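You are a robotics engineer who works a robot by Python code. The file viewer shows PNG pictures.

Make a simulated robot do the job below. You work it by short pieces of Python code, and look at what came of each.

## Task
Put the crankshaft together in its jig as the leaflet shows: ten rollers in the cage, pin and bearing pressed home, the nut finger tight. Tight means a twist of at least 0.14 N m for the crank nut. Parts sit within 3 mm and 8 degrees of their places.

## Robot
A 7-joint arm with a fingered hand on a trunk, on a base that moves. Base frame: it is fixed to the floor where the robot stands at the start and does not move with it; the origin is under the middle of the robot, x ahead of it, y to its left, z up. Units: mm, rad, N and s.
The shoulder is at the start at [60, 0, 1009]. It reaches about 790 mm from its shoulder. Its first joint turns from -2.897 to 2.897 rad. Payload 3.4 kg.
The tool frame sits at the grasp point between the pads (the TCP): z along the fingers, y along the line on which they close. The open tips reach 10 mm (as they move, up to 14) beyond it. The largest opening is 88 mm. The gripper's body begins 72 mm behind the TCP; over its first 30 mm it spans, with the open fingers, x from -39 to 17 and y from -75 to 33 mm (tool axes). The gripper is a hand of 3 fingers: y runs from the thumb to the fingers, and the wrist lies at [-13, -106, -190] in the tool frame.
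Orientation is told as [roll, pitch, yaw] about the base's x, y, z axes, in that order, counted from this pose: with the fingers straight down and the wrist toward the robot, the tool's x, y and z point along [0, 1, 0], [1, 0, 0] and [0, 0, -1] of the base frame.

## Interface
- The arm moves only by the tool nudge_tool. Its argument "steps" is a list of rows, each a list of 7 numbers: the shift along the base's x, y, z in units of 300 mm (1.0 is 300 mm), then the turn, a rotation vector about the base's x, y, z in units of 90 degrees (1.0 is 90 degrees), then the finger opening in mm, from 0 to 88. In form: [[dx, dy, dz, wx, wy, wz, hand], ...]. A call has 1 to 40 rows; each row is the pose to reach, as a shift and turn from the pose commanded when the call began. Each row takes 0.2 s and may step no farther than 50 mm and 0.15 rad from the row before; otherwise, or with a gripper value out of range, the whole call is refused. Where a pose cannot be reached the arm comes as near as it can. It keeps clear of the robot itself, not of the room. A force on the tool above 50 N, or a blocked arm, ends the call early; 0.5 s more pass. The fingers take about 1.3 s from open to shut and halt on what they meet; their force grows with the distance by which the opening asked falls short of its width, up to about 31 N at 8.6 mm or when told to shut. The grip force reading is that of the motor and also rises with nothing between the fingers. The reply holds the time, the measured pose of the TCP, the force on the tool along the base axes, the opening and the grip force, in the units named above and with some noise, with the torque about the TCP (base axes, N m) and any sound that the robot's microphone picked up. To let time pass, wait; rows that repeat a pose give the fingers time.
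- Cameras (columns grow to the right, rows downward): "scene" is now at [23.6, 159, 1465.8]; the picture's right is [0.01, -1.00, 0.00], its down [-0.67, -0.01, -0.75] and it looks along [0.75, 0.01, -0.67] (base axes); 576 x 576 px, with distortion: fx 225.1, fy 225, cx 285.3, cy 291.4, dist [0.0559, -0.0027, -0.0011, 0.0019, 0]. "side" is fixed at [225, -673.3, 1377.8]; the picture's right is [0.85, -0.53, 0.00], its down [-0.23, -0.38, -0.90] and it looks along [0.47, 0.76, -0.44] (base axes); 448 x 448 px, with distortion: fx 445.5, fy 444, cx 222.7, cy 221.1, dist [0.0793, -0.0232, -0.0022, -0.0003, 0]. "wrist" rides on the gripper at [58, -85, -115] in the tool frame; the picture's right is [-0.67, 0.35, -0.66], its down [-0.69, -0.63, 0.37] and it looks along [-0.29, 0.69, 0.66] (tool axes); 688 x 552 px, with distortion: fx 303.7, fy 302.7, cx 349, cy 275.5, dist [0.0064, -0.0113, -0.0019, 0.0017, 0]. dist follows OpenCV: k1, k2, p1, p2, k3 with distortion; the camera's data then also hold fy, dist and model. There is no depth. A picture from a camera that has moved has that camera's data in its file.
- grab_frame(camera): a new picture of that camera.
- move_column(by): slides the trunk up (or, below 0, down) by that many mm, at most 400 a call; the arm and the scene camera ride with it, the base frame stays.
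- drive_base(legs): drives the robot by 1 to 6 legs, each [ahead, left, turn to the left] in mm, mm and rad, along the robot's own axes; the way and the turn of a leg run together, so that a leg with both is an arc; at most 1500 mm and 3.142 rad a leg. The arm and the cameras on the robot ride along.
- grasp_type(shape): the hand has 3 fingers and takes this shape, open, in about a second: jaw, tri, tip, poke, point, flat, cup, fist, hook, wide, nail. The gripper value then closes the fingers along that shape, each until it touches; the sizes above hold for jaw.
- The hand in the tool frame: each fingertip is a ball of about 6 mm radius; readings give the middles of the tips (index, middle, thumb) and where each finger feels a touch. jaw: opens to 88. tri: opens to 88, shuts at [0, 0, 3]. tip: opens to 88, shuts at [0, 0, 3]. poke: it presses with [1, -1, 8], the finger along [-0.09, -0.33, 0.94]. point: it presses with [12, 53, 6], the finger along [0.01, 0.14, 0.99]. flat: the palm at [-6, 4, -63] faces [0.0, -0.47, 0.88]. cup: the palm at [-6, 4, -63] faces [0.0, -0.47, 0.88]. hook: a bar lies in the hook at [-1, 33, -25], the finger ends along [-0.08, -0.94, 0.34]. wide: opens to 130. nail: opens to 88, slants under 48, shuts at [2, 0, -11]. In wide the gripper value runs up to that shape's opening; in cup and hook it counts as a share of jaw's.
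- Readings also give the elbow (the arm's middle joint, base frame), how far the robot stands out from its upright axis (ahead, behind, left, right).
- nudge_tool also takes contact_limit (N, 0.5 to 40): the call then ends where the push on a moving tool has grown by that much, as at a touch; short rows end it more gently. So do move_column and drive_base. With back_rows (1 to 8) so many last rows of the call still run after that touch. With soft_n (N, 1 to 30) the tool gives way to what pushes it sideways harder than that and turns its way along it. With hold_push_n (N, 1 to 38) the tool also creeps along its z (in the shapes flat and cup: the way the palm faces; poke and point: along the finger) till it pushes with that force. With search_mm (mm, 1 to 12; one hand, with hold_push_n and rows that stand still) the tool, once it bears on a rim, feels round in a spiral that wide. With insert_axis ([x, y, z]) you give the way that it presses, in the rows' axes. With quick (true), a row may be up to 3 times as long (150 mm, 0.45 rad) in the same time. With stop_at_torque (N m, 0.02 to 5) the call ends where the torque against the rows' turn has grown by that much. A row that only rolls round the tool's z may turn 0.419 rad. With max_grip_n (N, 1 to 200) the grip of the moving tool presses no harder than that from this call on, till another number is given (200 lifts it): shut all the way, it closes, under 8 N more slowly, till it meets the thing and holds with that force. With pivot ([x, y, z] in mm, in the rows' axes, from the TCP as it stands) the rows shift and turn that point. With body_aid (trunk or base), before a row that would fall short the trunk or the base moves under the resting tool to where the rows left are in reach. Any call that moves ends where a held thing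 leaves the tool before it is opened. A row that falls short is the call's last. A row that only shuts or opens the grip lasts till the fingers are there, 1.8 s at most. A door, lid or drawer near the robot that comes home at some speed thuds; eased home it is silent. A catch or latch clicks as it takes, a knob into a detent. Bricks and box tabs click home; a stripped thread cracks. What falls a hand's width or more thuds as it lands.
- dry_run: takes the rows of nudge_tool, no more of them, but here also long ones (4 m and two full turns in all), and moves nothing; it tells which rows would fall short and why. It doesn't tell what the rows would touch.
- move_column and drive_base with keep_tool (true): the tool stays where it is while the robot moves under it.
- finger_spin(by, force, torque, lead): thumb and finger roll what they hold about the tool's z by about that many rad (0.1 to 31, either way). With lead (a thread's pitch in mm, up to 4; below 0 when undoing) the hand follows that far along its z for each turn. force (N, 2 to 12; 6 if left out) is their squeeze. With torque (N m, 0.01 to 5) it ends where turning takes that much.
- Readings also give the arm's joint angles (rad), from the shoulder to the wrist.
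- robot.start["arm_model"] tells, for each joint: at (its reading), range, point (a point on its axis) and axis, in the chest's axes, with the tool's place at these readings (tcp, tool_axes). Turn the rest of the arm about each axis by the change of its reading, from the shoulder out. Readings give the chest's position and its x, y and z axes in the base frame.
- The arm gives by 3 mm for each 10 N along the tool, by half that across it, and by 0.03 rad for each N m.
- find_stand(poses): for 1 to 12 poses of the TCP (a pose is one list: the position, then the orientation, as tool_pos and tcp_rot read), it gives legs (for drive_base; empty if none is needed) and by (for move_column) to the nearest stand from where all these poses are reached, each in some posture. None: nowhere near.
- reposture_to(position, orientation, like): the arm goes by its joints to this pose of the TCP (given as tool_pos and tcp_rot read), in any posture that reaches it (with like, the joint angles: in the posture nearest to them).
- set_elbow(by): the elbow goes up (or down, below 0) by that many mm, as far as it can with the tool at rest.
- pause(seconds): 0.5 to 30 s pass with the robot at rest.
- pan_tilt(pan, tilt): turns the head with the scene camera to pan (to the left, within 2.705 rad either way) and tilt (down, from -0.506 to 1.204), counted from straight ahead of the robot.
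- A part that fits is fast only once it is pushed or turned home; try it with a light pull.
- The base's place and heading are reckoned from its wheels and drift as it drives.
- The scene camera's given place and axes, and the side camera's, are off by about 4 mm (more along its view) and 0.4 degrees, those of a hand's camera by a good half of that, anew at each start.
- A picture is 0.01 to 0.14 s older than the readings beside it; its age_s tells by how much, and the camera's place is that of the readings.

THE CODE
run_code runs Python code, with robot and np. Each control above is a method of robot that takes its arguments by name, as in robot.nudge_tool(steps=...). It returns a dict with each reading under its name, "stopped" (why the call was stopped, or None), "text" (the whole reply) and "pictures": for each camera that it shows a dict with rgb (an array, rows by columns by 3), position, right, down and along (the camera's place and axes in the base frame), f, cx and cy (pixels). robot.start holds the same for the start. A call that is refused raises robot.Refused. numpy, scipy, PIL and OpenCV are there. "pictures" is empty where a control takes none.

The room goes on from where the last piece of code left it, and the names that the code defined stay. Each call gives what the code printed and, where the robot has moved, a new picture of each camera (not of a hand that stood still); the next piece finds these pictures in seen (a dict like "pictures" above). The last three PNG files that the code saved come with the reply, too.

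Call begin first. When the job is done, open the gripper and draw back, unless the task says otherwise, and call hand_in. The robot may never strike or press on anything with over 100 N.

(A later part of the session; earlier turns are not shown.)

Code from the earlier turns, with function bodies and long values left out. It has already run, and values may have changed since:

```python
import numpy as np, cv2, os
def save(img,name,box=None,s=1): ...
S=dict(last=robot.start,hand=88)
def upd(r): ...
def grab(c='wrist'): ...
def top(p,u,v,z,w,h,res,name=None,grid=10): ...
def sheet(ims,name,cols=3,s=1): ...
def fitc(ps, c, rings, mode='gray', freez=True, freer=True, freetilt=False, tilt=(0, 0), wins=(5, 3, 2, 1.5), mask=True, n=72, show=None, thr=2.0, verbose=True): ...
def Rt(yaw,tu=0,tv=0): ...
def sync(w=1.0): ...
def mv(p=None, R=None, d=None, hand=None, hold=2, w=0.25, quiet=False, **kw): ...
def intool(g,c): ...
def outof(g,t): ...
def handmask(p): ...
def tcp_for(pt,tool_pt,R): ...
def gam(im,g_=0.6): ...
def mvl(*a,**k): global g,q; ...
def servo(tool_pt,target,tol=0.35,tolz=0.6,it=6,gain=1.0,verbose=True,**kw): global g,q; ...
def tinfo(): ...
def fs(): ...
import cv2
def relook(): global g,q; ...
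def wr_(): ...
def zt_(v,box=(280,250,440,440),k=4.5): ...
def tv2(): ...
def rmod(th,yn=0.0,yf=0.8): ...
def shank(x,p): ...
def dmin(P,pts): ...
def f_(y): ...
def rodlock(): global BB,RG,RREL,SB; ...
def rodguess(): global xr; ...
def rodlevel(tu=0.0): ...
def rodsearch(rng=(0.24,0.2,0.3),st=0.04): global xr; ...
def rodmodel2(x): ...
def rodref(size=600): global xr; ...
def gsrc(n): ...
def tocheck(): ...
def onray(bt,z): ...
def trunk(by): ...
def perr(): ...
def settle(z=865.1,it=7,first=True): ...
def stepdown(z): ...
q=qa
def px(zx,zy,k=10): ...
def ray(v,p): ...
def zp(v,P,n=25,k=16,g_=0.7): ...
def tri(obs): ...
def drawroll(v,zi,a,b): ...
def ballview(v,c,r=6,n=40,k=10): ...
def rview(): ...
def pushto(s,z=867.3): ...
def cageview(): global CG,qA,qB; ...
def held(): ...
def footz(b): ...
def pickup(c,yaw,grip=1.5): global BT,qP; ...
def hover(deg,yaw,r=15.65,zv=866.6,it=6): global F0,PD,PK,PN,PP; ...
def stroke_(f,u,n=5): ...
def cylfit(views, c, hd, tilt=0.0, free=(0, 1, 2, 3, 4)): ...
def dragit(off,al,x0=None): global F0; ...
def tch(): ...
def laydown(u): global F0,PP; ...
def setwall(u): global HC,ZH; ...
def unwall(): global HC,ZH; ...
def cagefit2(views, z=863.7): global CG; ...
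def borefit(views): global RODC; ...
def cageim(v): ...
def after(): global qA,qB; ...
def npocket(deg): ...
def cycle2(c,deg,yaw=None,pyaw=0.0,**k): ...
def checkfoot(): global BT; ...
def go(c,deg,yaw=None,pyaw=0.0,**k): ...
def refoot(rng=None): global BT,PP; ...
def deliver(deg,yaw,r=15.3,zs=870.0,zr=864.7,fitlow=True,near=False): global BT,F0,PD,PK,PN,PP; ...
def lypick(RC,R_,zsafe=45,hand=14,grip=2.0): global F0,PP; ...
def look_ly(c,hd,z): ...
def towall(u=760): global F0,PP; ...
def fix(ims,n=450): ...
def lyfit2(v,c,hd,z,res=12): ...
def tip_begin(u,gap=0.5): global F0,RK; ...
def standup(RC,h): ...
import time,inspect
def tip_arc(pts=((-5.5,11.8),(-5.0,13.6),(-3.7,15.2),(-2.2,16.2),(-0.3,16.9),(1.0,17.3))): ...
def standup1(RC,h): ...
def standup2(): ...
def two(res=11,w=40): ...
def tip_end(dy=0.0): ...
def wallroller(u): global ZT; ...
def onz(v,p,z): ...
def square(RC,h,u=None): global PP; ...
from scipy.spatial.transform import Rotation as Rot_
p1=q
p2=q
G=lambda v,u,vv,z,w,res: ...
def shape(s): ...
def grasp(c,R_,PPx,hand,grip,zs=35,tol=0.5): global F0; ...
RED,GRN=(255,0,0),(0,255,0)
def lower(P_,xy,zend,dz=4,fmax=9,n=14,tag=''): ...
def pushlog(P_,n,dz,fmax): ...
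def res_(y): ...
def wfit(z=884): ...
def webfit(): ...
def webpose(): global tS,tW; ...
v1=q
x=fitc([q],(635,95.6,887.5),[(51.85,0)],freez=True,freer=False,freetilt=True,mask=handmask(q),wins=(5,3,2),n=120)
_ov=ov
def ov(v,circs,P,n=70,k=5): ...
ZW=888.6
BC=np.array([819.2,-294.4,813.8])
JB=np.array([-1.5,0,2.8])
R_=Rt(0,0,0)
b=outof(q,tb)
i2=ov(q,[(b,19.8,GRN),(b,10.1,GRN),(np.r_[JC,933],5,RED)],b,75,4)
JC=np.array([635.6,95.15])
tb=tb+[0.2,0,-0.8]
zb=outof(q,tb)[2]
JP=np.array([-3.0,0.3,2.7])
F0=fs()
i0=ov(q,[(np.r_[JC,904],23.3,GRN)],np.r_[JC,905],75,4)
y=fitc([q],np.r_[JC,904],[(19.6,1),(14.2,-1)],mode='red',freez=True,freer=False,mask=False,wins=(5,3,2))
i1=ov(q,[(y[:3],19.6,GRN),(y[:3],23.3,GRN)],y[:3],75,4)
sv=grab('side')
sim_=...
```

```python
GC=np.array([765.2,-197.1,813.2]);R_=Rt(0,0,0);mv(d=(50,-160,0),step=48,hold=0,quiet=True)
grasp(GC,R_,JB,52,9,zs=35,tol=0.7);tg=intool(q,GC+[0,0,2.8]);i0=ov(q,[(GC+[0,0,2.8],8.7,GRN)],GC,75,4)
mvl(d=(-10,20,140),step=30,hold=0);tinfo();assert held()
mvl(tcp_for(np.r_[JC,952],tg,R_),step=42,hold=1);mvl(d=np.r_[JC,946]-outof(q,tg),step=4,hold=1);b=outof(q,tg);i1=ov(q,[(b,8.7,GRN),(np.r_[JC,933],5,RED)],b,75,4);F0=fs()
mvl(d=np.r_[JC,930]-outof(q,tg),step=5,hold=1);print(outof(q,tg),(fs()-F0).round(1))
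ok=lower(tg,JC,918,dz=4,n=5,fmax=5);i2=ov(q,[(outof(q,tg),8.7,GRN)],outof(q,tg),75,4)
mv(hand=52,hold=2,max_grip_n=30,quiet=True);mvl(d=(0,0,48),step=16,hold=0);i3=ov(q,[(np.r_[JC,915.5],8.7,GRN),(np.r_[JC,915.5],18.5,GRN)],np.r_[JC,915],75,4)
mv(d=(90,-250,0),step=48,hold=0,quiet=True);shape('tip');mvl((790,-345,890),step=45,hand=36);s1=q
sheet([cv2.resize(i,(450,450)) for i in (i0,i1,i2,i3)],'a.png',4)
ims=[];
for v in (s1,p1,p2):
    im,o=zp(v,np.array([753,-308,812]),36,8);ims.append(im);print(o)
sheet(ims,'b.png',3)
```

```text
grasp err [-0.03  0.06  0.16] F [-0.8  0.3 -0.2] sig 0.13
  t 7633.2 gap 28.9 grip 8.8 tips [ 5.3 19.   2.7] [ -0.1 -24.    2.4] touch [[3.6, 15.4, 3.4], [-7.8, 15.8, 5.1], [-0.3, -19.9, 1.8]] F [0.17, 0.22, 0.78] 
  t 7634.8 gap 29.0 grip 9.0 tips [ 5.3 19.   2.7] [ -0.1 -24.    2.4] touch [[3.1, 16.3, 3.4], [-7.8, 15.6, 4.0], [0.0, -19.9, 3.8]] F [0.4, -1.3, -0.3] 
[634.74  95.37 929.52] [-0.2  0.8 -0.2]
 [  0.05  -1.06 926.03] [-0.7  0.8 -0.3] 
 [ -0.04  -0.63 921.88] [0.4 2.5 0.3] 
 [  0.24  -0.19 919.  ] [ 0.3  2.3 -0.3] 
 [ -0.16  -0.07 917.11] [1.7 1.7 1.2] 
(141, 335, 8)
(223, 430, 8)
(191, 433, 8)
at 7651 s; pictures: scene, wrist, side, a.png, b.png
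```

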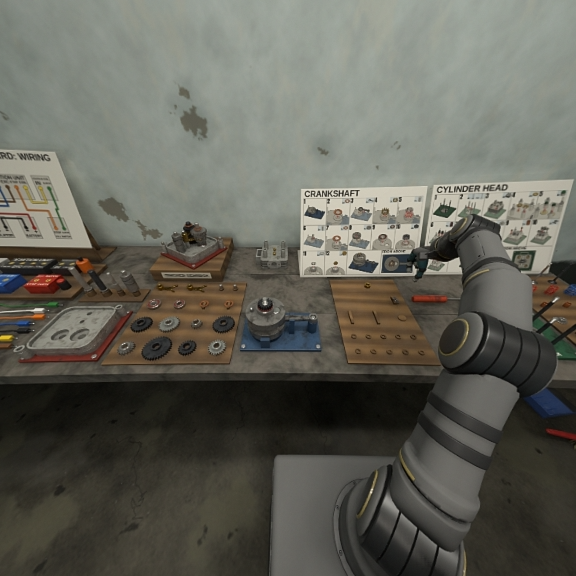

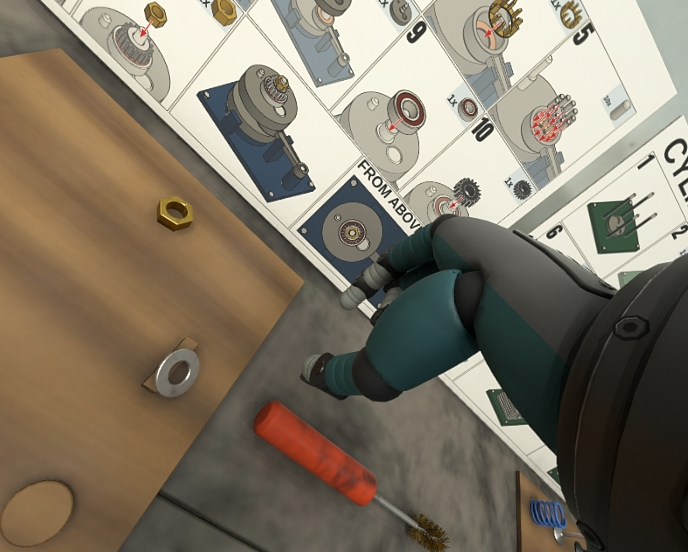

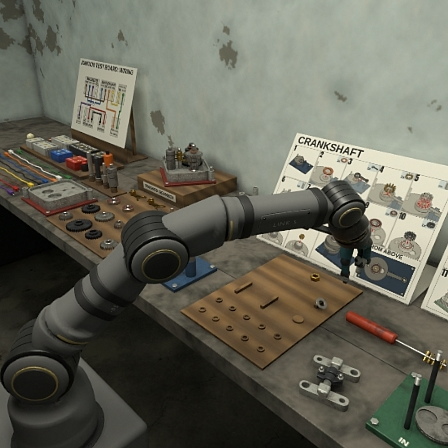

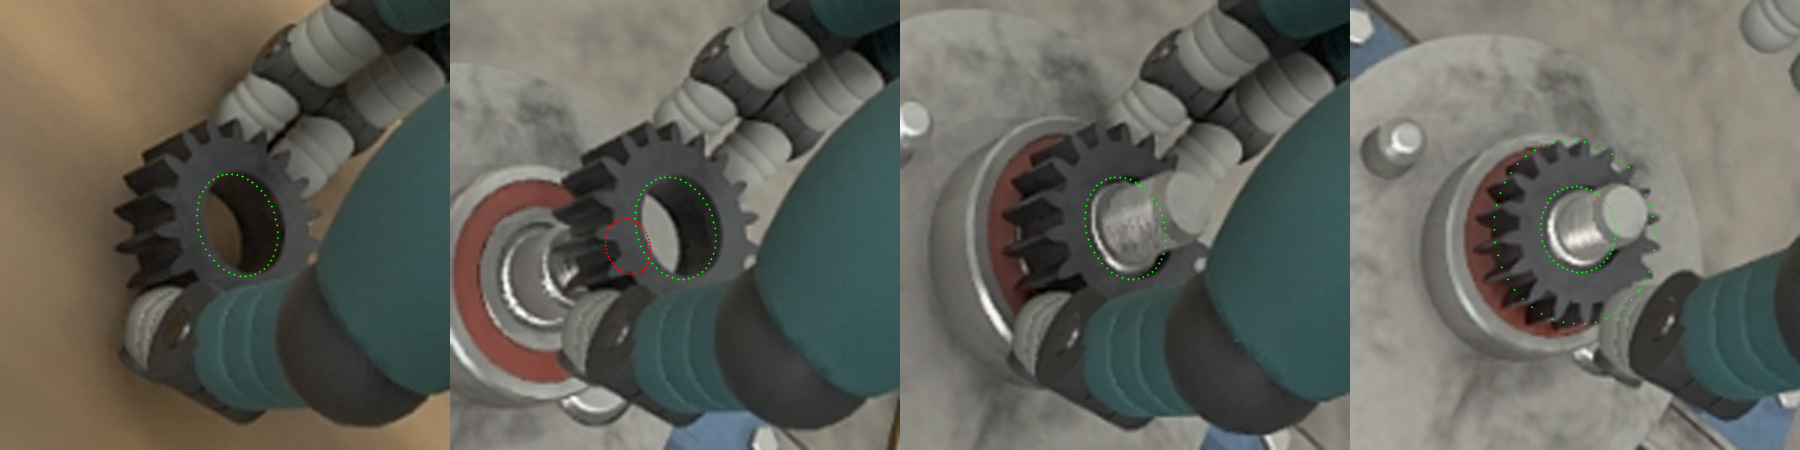

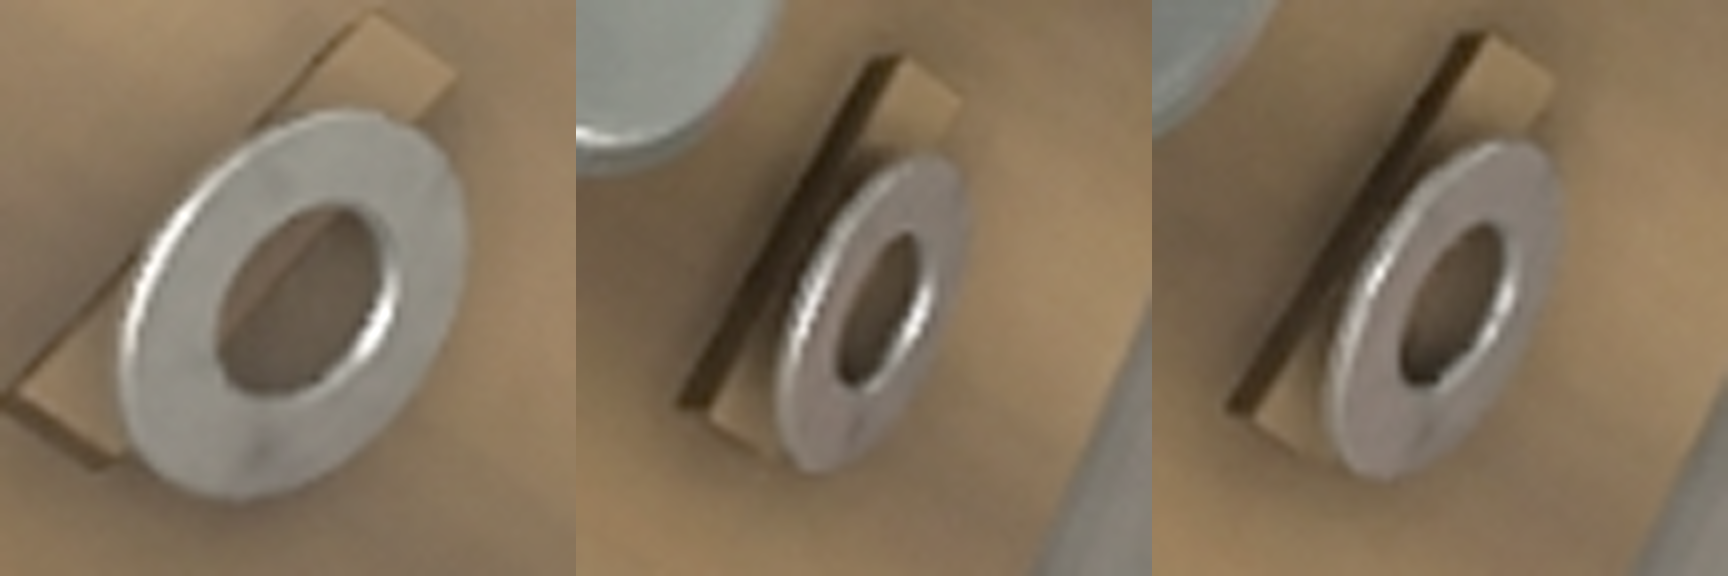

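```python
c0=tri([(s1,(141,335,8),(308,300)),(p1,(223,430,8),(308,312)),(p2,(191,433,8),(305,303))]);print(c0)
x=fitc([s1,p1,p2],c0,[(12.7,1),(6.5,-1)],mode='blue',freez=True,freer=True,freetilt=True,tilt=(0.62,0),mask=False,wins=(4,3,2));SW=x[:3].copy();n=Rot_.from_rotvec([x[3],x[4],0]).as_matrix()[:,2]
assert np.linalg.norm(SW-c0)<3 and 0.4<x[3]<0.85
shape('nail');R0_=Rt(0,0,0);rv=np.array([x[3],x[4],0]);R_=R0_@Rot_.from_rotvec([rv[1],rv[0],0]).as_matrix();NP=np.array([1.8,-0.6,-8.2])
mvl(tcp_for(SW+n*35,NP,R_),R_,hand=33,max_grip_n=30,astep=0.14,step=30,hold=1);print('n in tool',intool(q,SW+n)-intool(q,SW),q['sig']);mvl(d=SW+n*10-outof(q,NP),step=9,hold=1);servo(NP,SW+n*9,tol=0.6,tolz=1,it=2,verbose=False);F0=fs()
mvl(d=SW-outof(q,NP),step=2.5,contact_limit=2.5);print(intool(q,SW),(fs()-F0).round(1));tinfo()
if np.linalg.norm(fs()-F0)<1.2: mvl(d=SW-outof(q,NP),step=1.5,hold=1);print(intool(q,SW),(fs()-F0).round(1))
i0=zt_(q,(280,260,420,400),4);mvl(hand=0,max_grip_n=5,hold=5);tinfo();tw=intool(q,SW);i1=zt_(q,(280,260,420,400),4);mvl(d=n*12,step=4,hold=1);tinfo();i2=zt_(q,(280,260,420,400),4)
sheet([np.array(i) for i in (i0,i1,i2)],'a.png',3); print(tw)
```

```text
[ 752.43 -308.52  814.37]
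c [ 752.41 -308.45  813.51] tilt [33.77 -0.3 ] dia [25.7 12.3] n 417 med 0.21
n in tool [-0.    0.01 -1.  ] 0.4664925144612217
[ 1.18 -0.34 -7.92] [ 0.   0.1 -0.2]
  t 7657.8 gap 33.3 grip 0.0 tips [  1.1  23.  -10.6] [  0.4 -23.1 -12. ] touch None F [-0.1, -0.17, -0.08] 
[ 1.21 -0.36 -7.98] [-0.4 -0.3 -0.4]
  t 7660.1 gap 27.0 grip 5.0 tips [  1.   20.2 -11. ] [  0.8 -20.2 -12.4] touch [[2.4, 16.9, -7.2], None, [2.1, -15.4, -4.9]] F [1.57, -0.17, 0.92] 
at [ 754.25 -309.45  811.31] cmd [ 754.09 -309.55  811.15] t 7661.3 gap 14.0 grip 0.0 tips [[3.1, 11.1, -10.1], [-7.7, -2.8, -39.6], [2.6, -13.8, -10.7]] touch None F [-0.1, -0.3, -0.1] T [-0.03, 0.0, 0.02] stop stopped in row 4: the held thing left the tool; the commanded pose is now the measured one
  t 7661.3 gap 14.0 grip 0.0 tips [  3.1  11.1 -10.1] [  2.6 -13.8 -10.7] touch None F [-0.1, -0.3, -0.1] stopped in row 4: the held thing left the tool; the commanded pose is now the measured one
[ 1.47 -1.07 -7.75]
at 7661 s; pictures: scene, wrist, side, a.png
```

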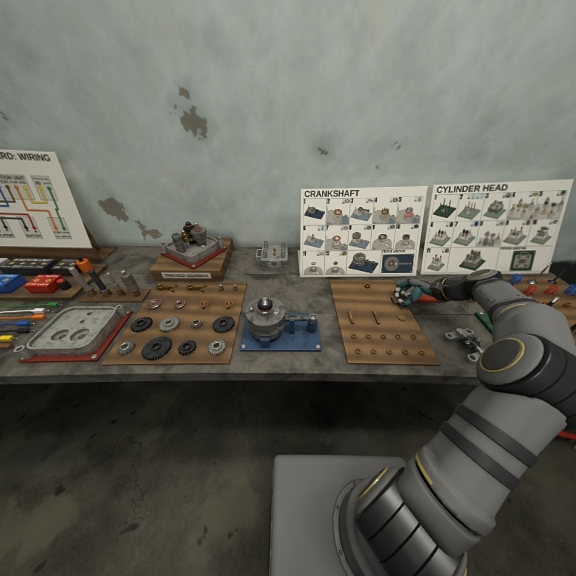

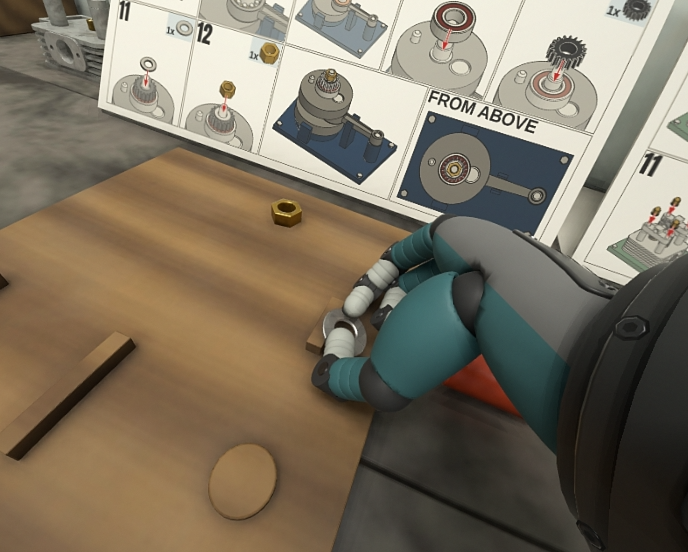

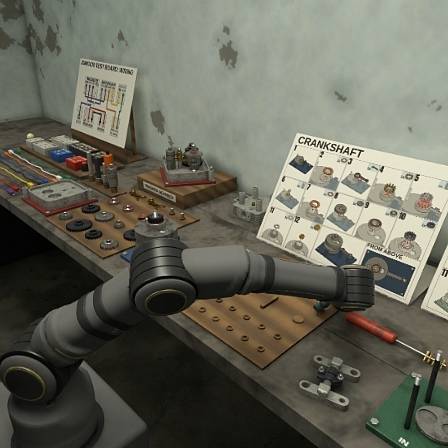

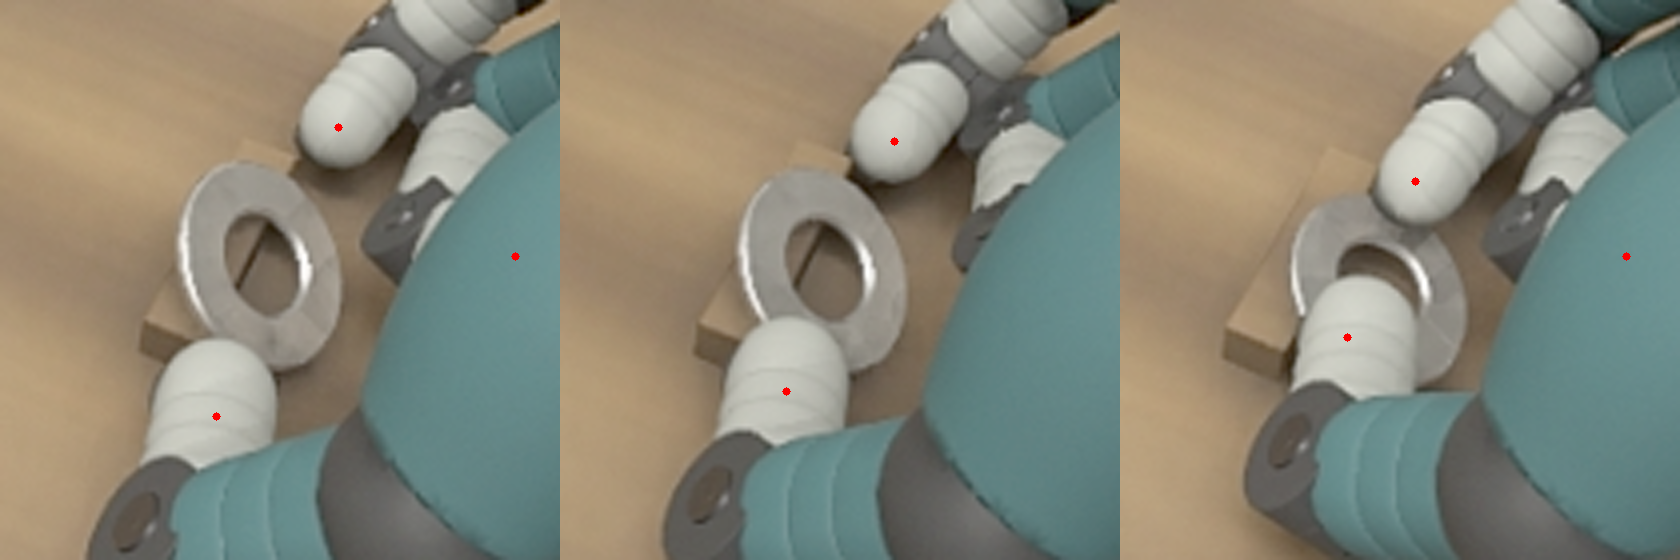

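```python
sync();NP=np.array([3.2,-0.2,-8.0]);mvl(tcp_for(SW+n*8,NP,R_),R_,hand=26,max_grip_n=30,step=5,hold=2);servo(NP,SW+n*6,tol=0.6,tolz=1,it=2,verbose=False);F0=fs();tinfo()
mvl(d=SW-outof(q,NP),step=1.5,contact_limit=2.5);print(intool(q,SW),(fs()-F0).round(1));tinfo()
i0=zt_(q,(280,260,420,400),4);mvl(hand=0,max_grip_n=5,hold=5);tinfo();tw=intool(q,SW);i1=zt_(q,(280,260,420,400),4);mvl(d=n*12,step=4,hold=1);tinfo();i2=zt_(q,(280,260,420,400),4)
sheet([np.array(i) for i in (i0,i1,i2)],'a.png',3); print(tw)
if held() and 16<S['last']['finger_gap']<24:
    R_=Rt(0,0,0);mvl(d=(-10,20,60),step=20,hold=0);mvl(tcp_for((720,-150,955),tw,R_),R_,step=32,astep=0.1,hold=0);mvl(tcp_for(np.r_[JC,945],tw,R_),step=32,hold=1);tinfo()
    b=outof(q,tw);y=fitc([q],b,[(12.85,0),(6.2,0)],mode='blue',freez=False,freer=False,mask=False,wins=(4,3,2));print(b)
    save(ov(q,[(b,12.85,GRN),(b,6.2,GRN),(y[:3],6.2,RED)],b,50,6),'b.png');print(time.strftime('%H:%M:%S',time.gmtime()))
```

```text
t 7663.3 gap 24.5 grip 0.1 tips [ 1.2 18.5 -9.6] [  1.2 -18.7 -11.4] touch None F [-0.07, 0.19, -0.36] 
[ 4.05 -0.42 -7.47] [ 0.2 -2.1  1.5]
  t 7664.9 gap 24.8 grip 0.0 tips [ 1.2 18.5 -9.6] [  2.3 -19.8 -11. ] touch [[3.6, 16.0, -3.4], None, None] F [0.54, -1.78, 1.16] 
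  t 7666.7 gap 20.9 grip 5.2 tips [  2.2  15.5 -11.6] [  1.7 -18.5 -10.5] touch [[1.9, 12.4, -6.9], None, [3.1, -13.5, -6.7]] F [-0.95, -2.43, 0.4] 
  t 7667.9 gap 19.0 grip 2.8 tips [  2.2  14.7 -10. ] [  1.6 -15.9 -12. ] touch [[0.4, 11.5, -6.7], None, [1.6, -11.4, -7.2]] F [-0.4, 0.1, 0.1] 
[ 4.18  0.2  -7.4 ]
  t 7673.6 gap 17.6 grip 3.0 tips [  2.2  14.7 -10. ] [  2.3 -15.9 -10.8] touch [[1.4, 12.1, -6.2], None, [0.5, -12.2, -6.5]] F [-0.4, -0.6, 0.3] 
c [634.82  97.19 947.15] tilt [0. 0.] dia [25.7 12.4] n 87 med 0.92
[635.13  95.6  947.15]
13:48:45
at 7674 s; pictures: scene, wrist, side, a.png, b.png
```

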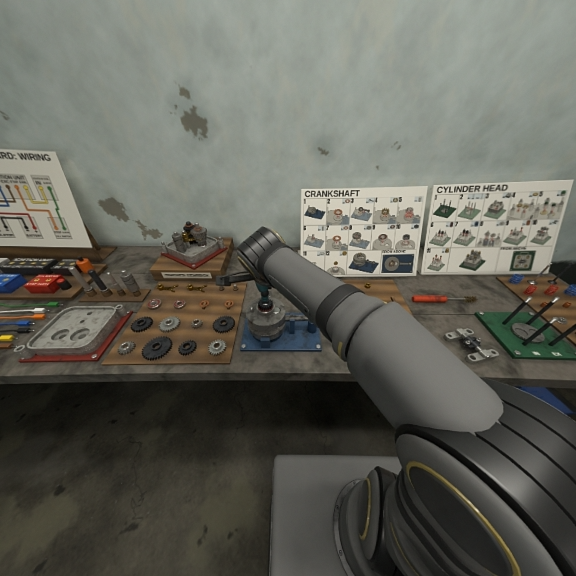

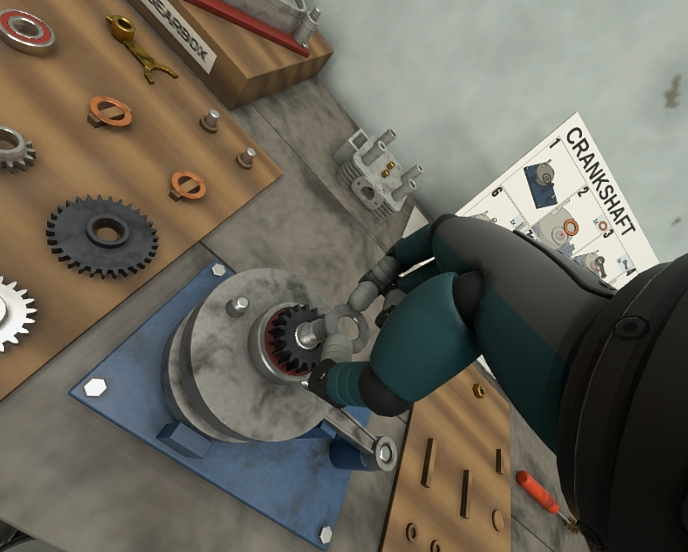

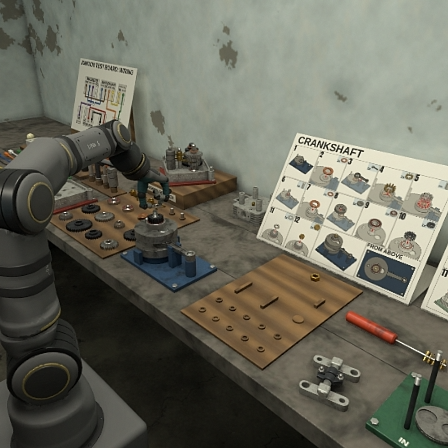

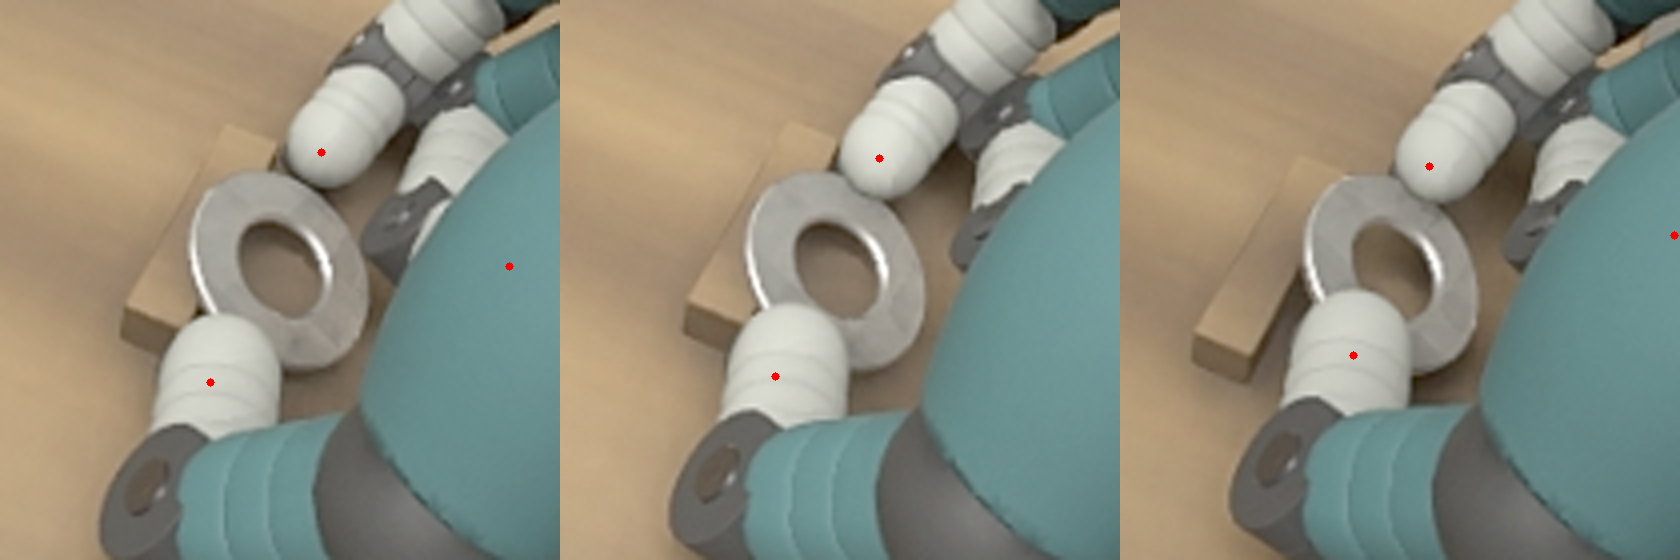

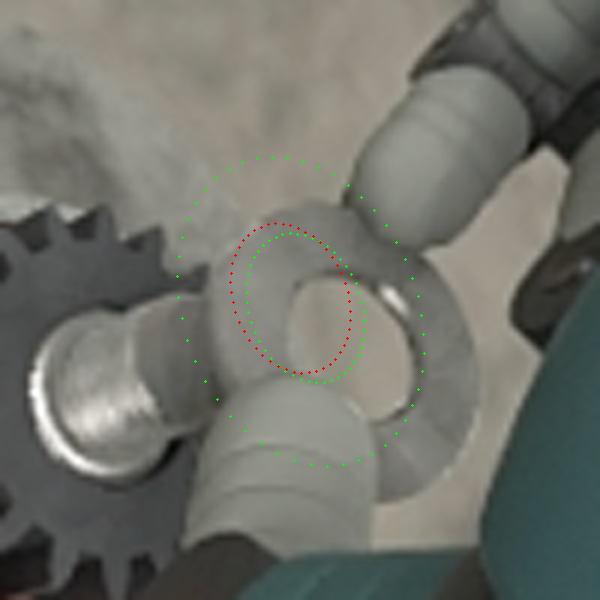

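```python
im_,(x0,y0,k)=zp(q,b,50,6);P=onz(q,(x0+352/k-0.5,y0+350/k-0.5),b[2]-0.3);tw=intool(q,P);print(tw)
mvl(d=np.r_[JC,937.5]-outof(q,tw),step=4,hold=1);mvl(d=np.r_[JC,936]-outof(q,tw),step=2,hold=0);b=outof(q,tw);i0=ov(q,[(b,6.2,GRN),(np.r_[JC,933],5,RED)],b,50,6);F0=fs();print(b)
ok=lower(tw,JC,925,dz=4,n=4,fmax=2.5);b=outof(q,tw);i1=ov(q,[(b,6.2,GRN),(np.r_[JC,933],5,RED)],b,50,6);tinfo()
if b[2]<931:
    mv(hand=34,hold=2,max_grip_n=30,quiet=True);mvl(d=(0,0,32),step=16,hold=0);mvl((675,60,975),step=35,hold=1);b=np.r_[JC,918];i2=ov(q,[(b,12.85,GRN),(np.r_[JC,933],5,RED)],b,50,6)
    sheet([i0,i1,i2],'a.png',3)
else: sheet([i0,i1],'a.png',2)
```

```text
[-1.39  0.36 -7.1 ]
[635.53  95.54 935.64]
 [ -0.49   0.44 930.49] [-0.2  0.7  0.2] 
 [  0.51  -0.4  926.68] [0.2 2.3 2. ] 
 [ -0.17  -0.68 925.08] [0.8 3.  0.5] 
  t 7678.8 gap 17.4 grip 3.1 tips [  3.2  14.  -11.1] [  2.4 -17.3 -10.8] touch [[2.2, 11.4, -5.4], None, [1.1, -12.7, -5.0]] F [-0.4, 2.4, 0.3] 
at 7683 s; pictures: scene, wrist, side, a.png
```

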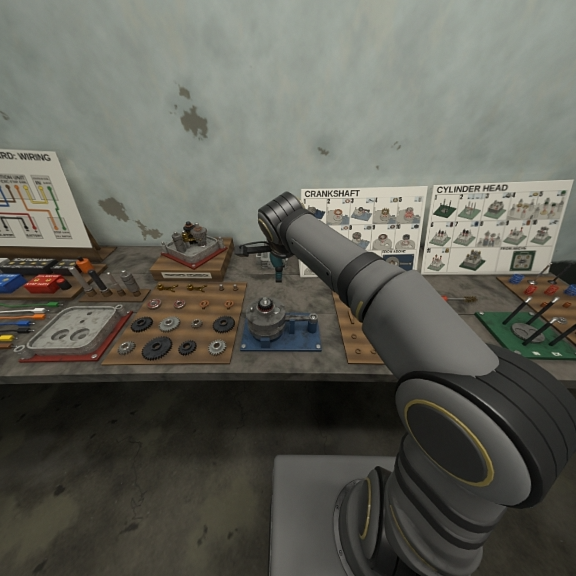

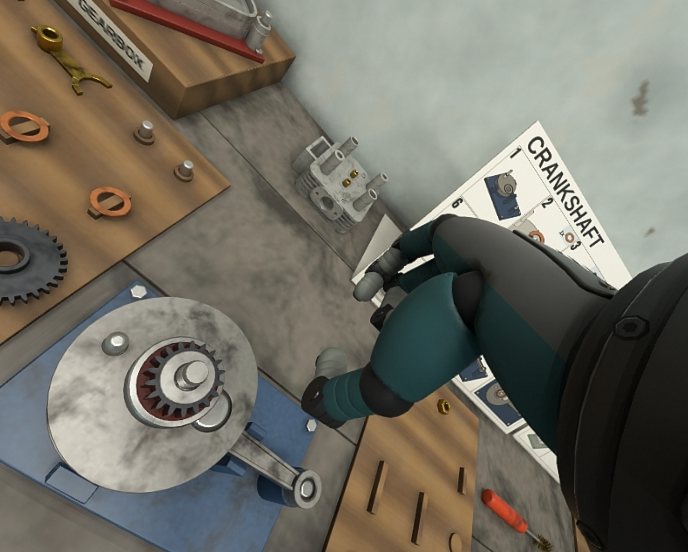

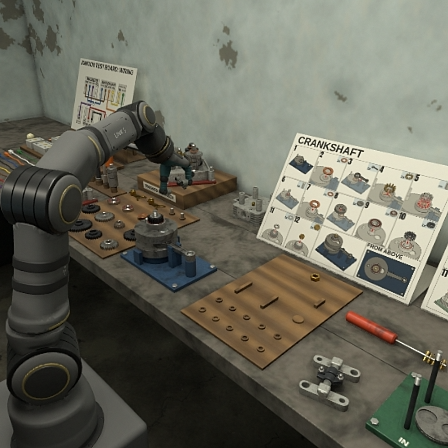

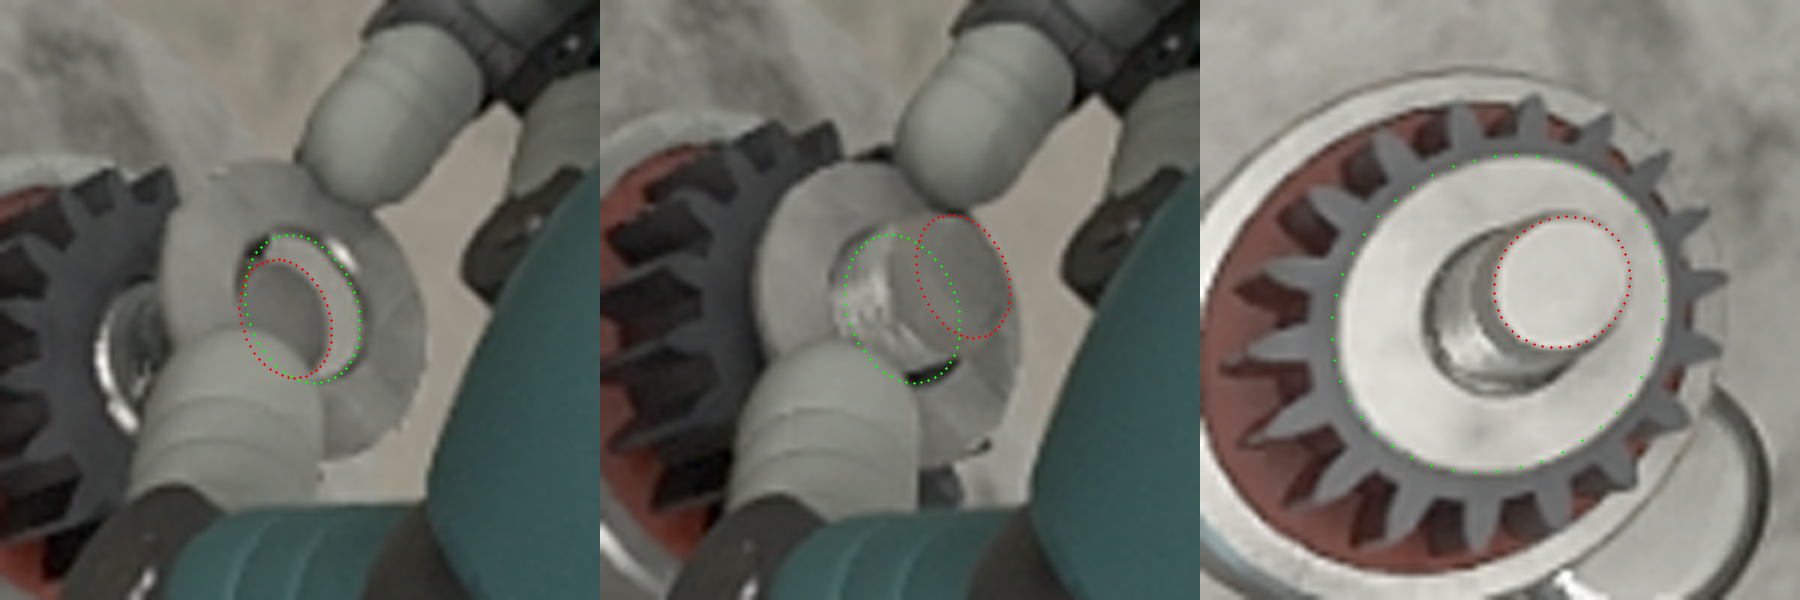

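```python
NC=np.array([829.0,-240.3,805.8]);R_=Rt(np.radians(12),0,-0.02);NBo=np.array([1.8,-0.6,-4.4]);mv(d=(100,-220,-40),step=48,hold=0,hand=28,quiet=True)
grasp(NC,R_,NBo,28,7,zs=35,tol=0.7);tn=intool(q,NC);i0=ov(q,[(NC+[0,0,8.2],6,GRN)],NC+[0,0,5],50,6)
mvl(d=(-20,30,150),step=28,hold=0);tinfo();assert held()
R_=Rt(0,0,-0.02);mvl(tcp_for(np.r_[JC,944],tn,R_),R_,step=38,hold=1);mvl(d=np.r_[JC,937]-outof(q,tn),step=4,hold=1);b=outof(q,tn);tinfo()
i1=ov(q,[(b+[0,0,8.2],6,GRN),(np.r_[JC,933],5,RED)],b+[0,0,5],50,6); print(tn,b,zp(q,b+[0,0,5],50,6)[1]); sheet([i0,i1],'a.png',2)
```

```text
grasp err [-0.12 -0.54  0.25] F [0.1 1.7 0.8] sig 0.15
  t 7691.1 gap 14.7 grip 6.8 tips [ 1.9 12.1 -9.6] [  1.9 -14.9 -12.1] touch [[1.2, 8.5, -9.8], None, [1.2, -8.8, -9.5]] F [0.21, 0.17, 0.16] 
  t 7692.8 gap 14.6 grip 6.5 tips [ 1.9 12.1 -9.6] [  1.9 -14.9 -12.1] touch [[0.9, 9.3, -9.0], None, [1.2, -9.8, -10.4]] F [0.4, 1.3, -0.3] 
  t 7696.9 gap 14.2 grip 6.8 tips [ 1.9 12.1 -9.6] [  2.1 -14.5 -11.1] touch [[1.1, 8.0, -9.0], None, [2.5, -11.3, -10.1]] F [-0.1, 0.8, -0.8] 
[ 1.23 -0.66 -4.35] [635.15  94.23 935.36] (296, 274, 6)
at 7697 s; pictures: scene, wrist, side, a.png
```

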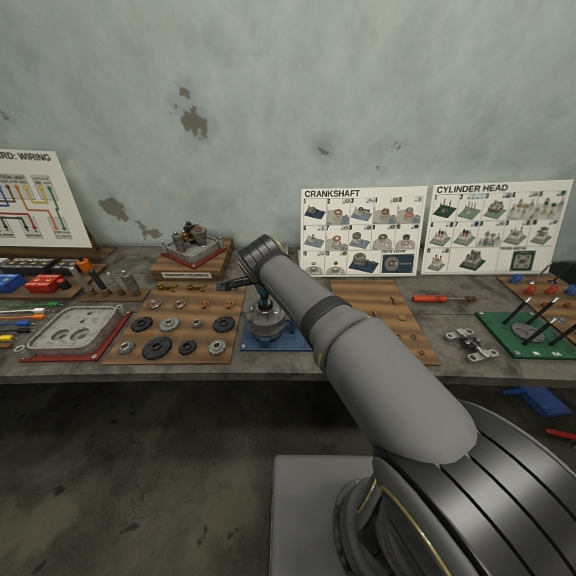

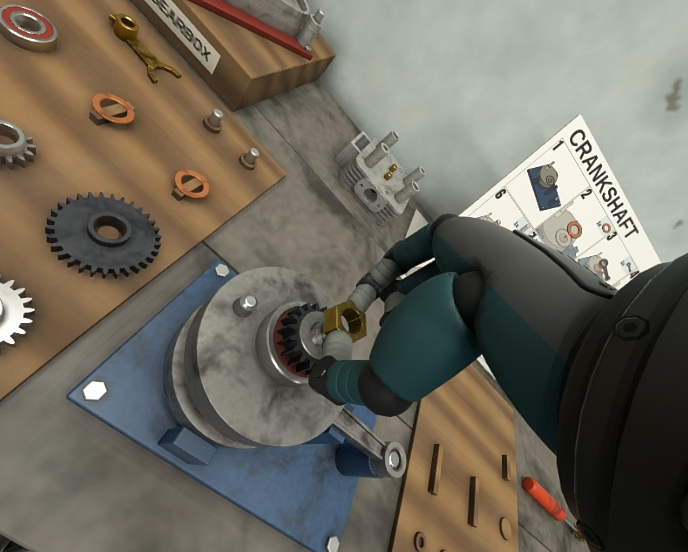

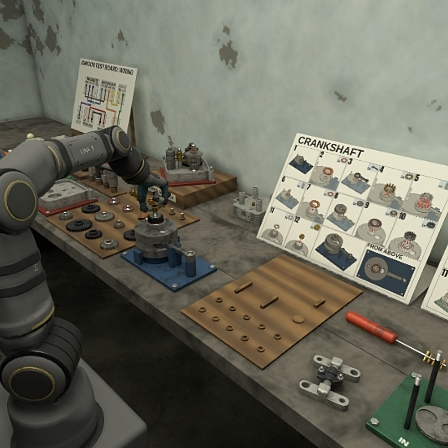

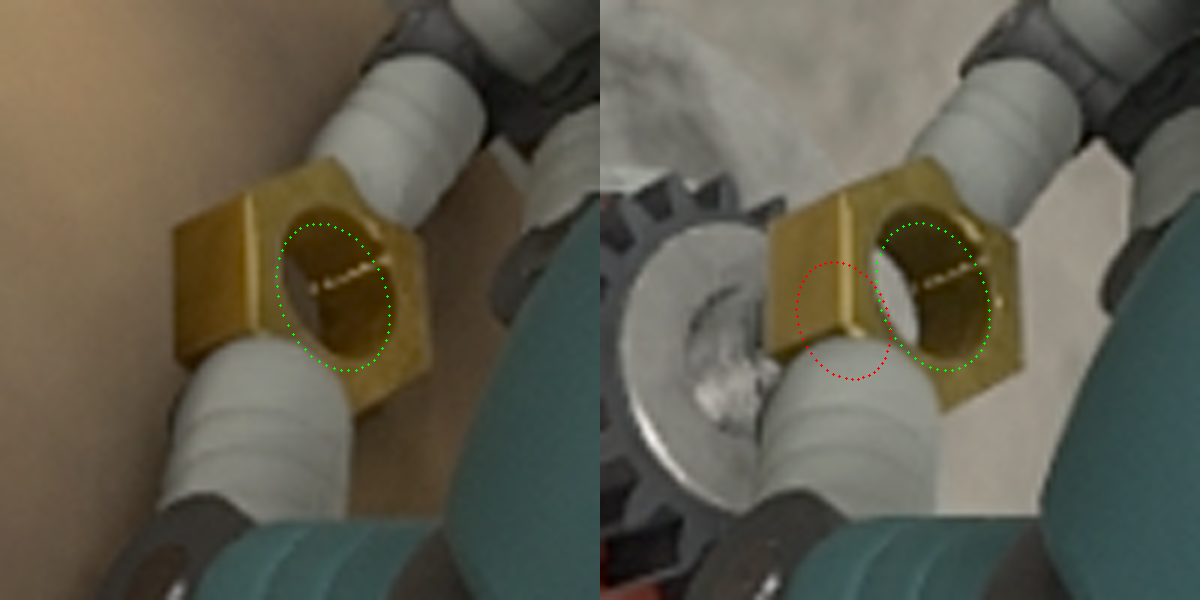

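```python
tn=tn+[0.5,0.5,0];servo(tn,np.r_[JC,935.0],tol=0.4,tolz=0.8,it=3,verbose=False,gain=0.8);F0=fs()
mvl(d=(0,0,-6),step=1,contact_limit=2.5,w=0);print(outof(q,tn),(fs()-F0).round(1));mvl(d=(0,0,-0.8),hold=1,w=0);print(outof(q,tn),(fs()-F0).round(1));tinfo()
def nv():
    b=outof(q,tn);return ov(q,[(np.r_[JC,933],5,RED),(b+[0,0,8.2],6,GRN)],np.r_[JC,932],50,6)
def spin(**k):
    t0=time.time();r=upd(robot.finger_spin(**k));sync();relook();print('spin',r['stopped'],'|',[l for l in r['text'].split('\n') if any(w in l for w in ('roll','spin','sound','turn','stroke'))],outof(q,tn),r.get('force'),'%.0fs'%(time.time()-t0));return r
i0=nv(); r=spin(by=7.0,force=6,torque=0.2,lead=1.5); print(r['text'][:700]); i1=nv(); sheet([i0,i1],'a.png',2)
```

```text
[635.43  95.64 929.93] [ 0.2 -0.5  0.3]
[635.61  95.56 928.43] [-0.9 -1.4  0.1]
  t 7701.6 gap 14.1 grip 6.9 tips [ 1.9 12.1 -9.6] [  2.1 -14.5 -11.1] touch [[1.6, 8.1, -9.1], None, [1.3, -11.3, -10.0]] F [-0.6, -1.4, -0.2] 
spin None | ['fingers rolled: 6.981', 'strokes: 12'] [635.52  96.11 927.22] None 93s
clock: 7726.0
tool_pos: [599.0, 234.4, 922.2]
tcp_rot: [0.001, -0.019, 0.23]
ft_force: [-0.9, 0.5, -0.2]
ft_torque: [-0.01, -0.02, 0.0]
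finger_gap: 22.2
grip_force: 0.0
shape: nail
fingertips: [[5.8, 17.0, -9.9], [-7.6, -2.3, -42.6], [-1.2, -17.3, -11.2]]
joint angles: [0.759, -0.162, 1.276, 1.77, -0.232, 0.853, 0.658]
elbow: [264.1, -13.4, 1125.3]
trunk travel left (down, up): [-338.0, 252.0]
robot x, y, heading: [216.3, -70.4, 0.227]
stands out: [492.0, 266.0, 288.0, 279.0]
chest position: [216.4, -70.8, 863.4]
chest axes: [[0.9744, 0.2247, 0.0006], [-0.2247, 0.9744, -0.0009], [-0.0008, 0.0007, 1.0]]
head pan, tilt: [0.002, 0.73]
stops so far: 3, the hardest at 64 N
fingers rolled: 6.981
s
at 7726 s; pictures: scene, wrist, side, a.png
```

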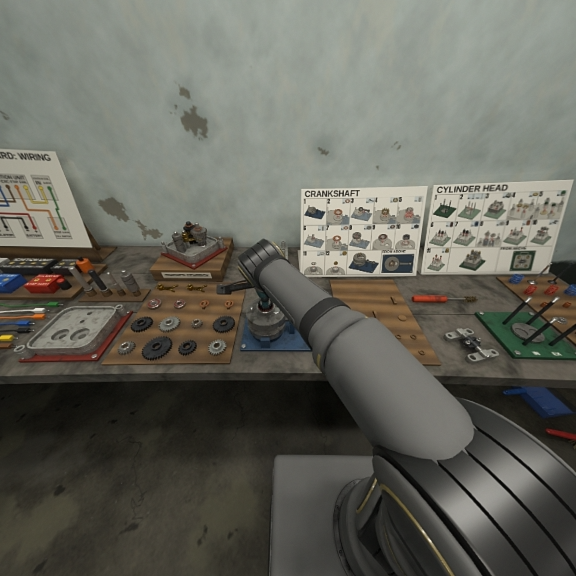

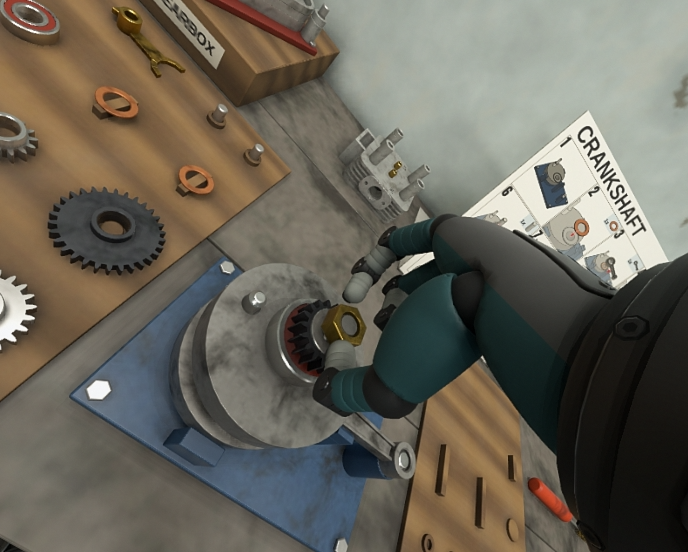

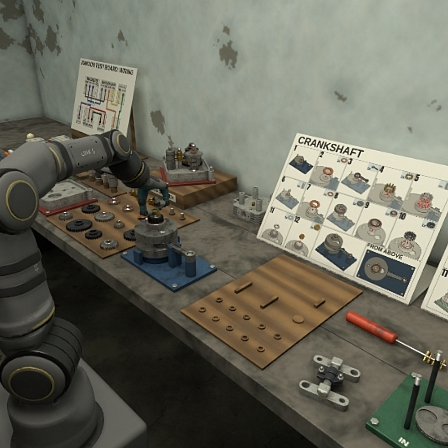

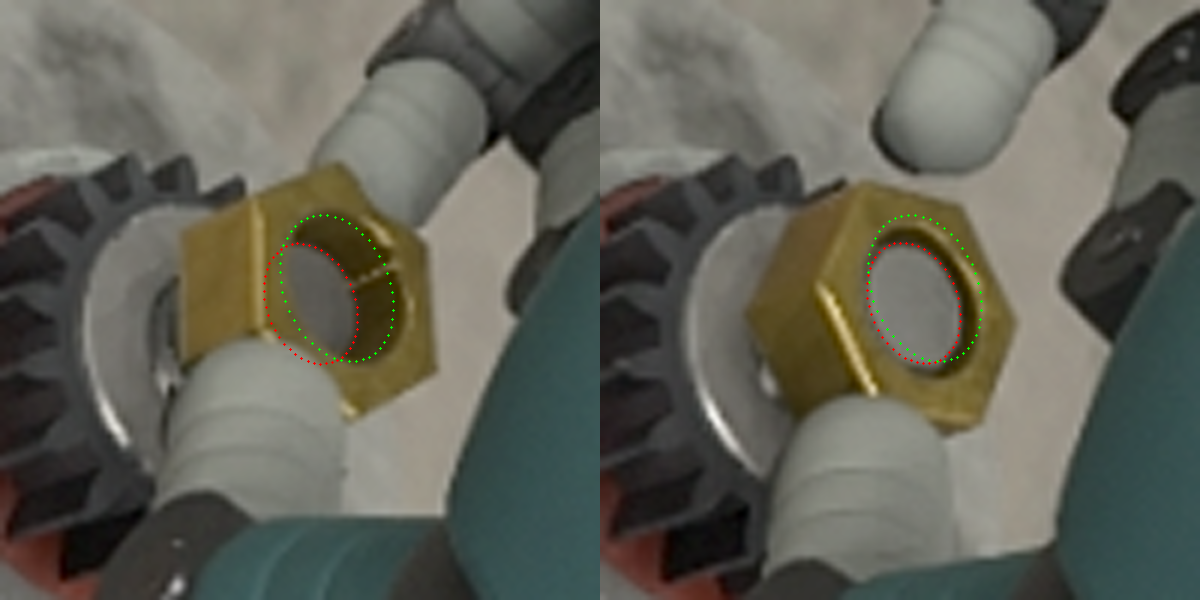

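```python
mv(d=(0,0,16),step=16,hold=0,hand=34,max_grip_n=12,quiet=True);shape('tip');R_=Rt(np.radians(100),0,0);PZ=np.array([0,-0.3,2.7])
mvl(tcp_for(np.r_[JC,942],PZ,R_),R_,hand=29,astep=0.145,hold=0,max_grip_n=12);mvl(d=np.r_[JC,928.5]-outof(q,PZ),step=7,hold=1);mvl(d=np.r_[JC,928.5]-outof(q,PZ),hold=0);print(outof(q,PZ),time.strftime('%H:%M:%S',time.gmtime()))
A=0.39;tight=False;zc=928.5
def raw(rows,**k):
    r=robot.nudge_tool(steps=rows,**k);upd(r);return r
ims=[]
for cyc in range(12):
    dz=-0.6 if zc>924.8 else 0;zc+=dz
    rows=[[0,0,0,0,0,0,0]]+[[0,0,0,0,0,-A*i/(np.pi/2),0] for i in range(1,8)]
    r=raw(rows,stop_at_torque=0.18,max_grip_n=12);print(cyc,r['stopped'],r['ft_torque'],r['ft_force'],r['finger_gap'],r['tcp_rot'],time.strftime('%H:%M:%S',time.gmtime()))
    if r['stopped'] or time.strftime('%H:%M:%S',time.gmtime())>'13:55:40': break
    r=raw([[0,0,0,0,0,0,29]]+[[0,0,0,0,0,A*i/(np.pi/2),29] for i in range(1,8)]+[[0,0,dz/300,0,0,A*7/(np.pi/2),29]])
    if r['stopped']: print('back',r['stopped']);break
sync(); relook(); print(outof(q,PZ)); save(ov(q,[(np.r_[JC,933],5,RED)],np.r_[JC,928],50,6),'a.png')
```

```text
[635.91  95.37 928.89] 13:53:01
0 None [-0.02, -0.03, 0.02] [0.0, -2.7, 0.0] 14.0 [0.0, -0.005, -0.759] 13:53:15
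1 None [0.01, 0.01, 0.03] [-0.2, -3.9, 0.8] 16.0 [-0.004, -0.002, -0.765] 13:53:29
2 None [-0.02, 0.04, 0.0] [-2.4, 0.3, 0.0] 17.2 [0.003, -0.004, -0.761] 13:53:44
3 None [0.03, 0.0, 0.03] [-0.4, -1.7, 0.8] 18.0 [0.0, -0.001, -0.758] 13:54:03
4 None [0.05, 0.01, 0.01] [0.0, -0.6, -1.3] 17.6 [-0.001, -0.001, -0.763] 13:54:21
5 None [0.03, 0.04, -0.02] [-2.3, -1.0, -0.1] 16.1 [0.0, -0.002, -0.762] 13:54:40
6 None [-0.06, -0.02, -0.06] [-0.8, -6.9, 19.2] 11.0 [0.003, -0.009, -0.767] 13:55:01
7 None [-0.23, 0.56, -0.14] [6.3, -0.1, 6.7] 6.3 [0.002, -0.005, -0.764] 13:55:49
[638.26  95.93 932.58]
at 7778 s; pictures: scene, wrist, side, a.png
```

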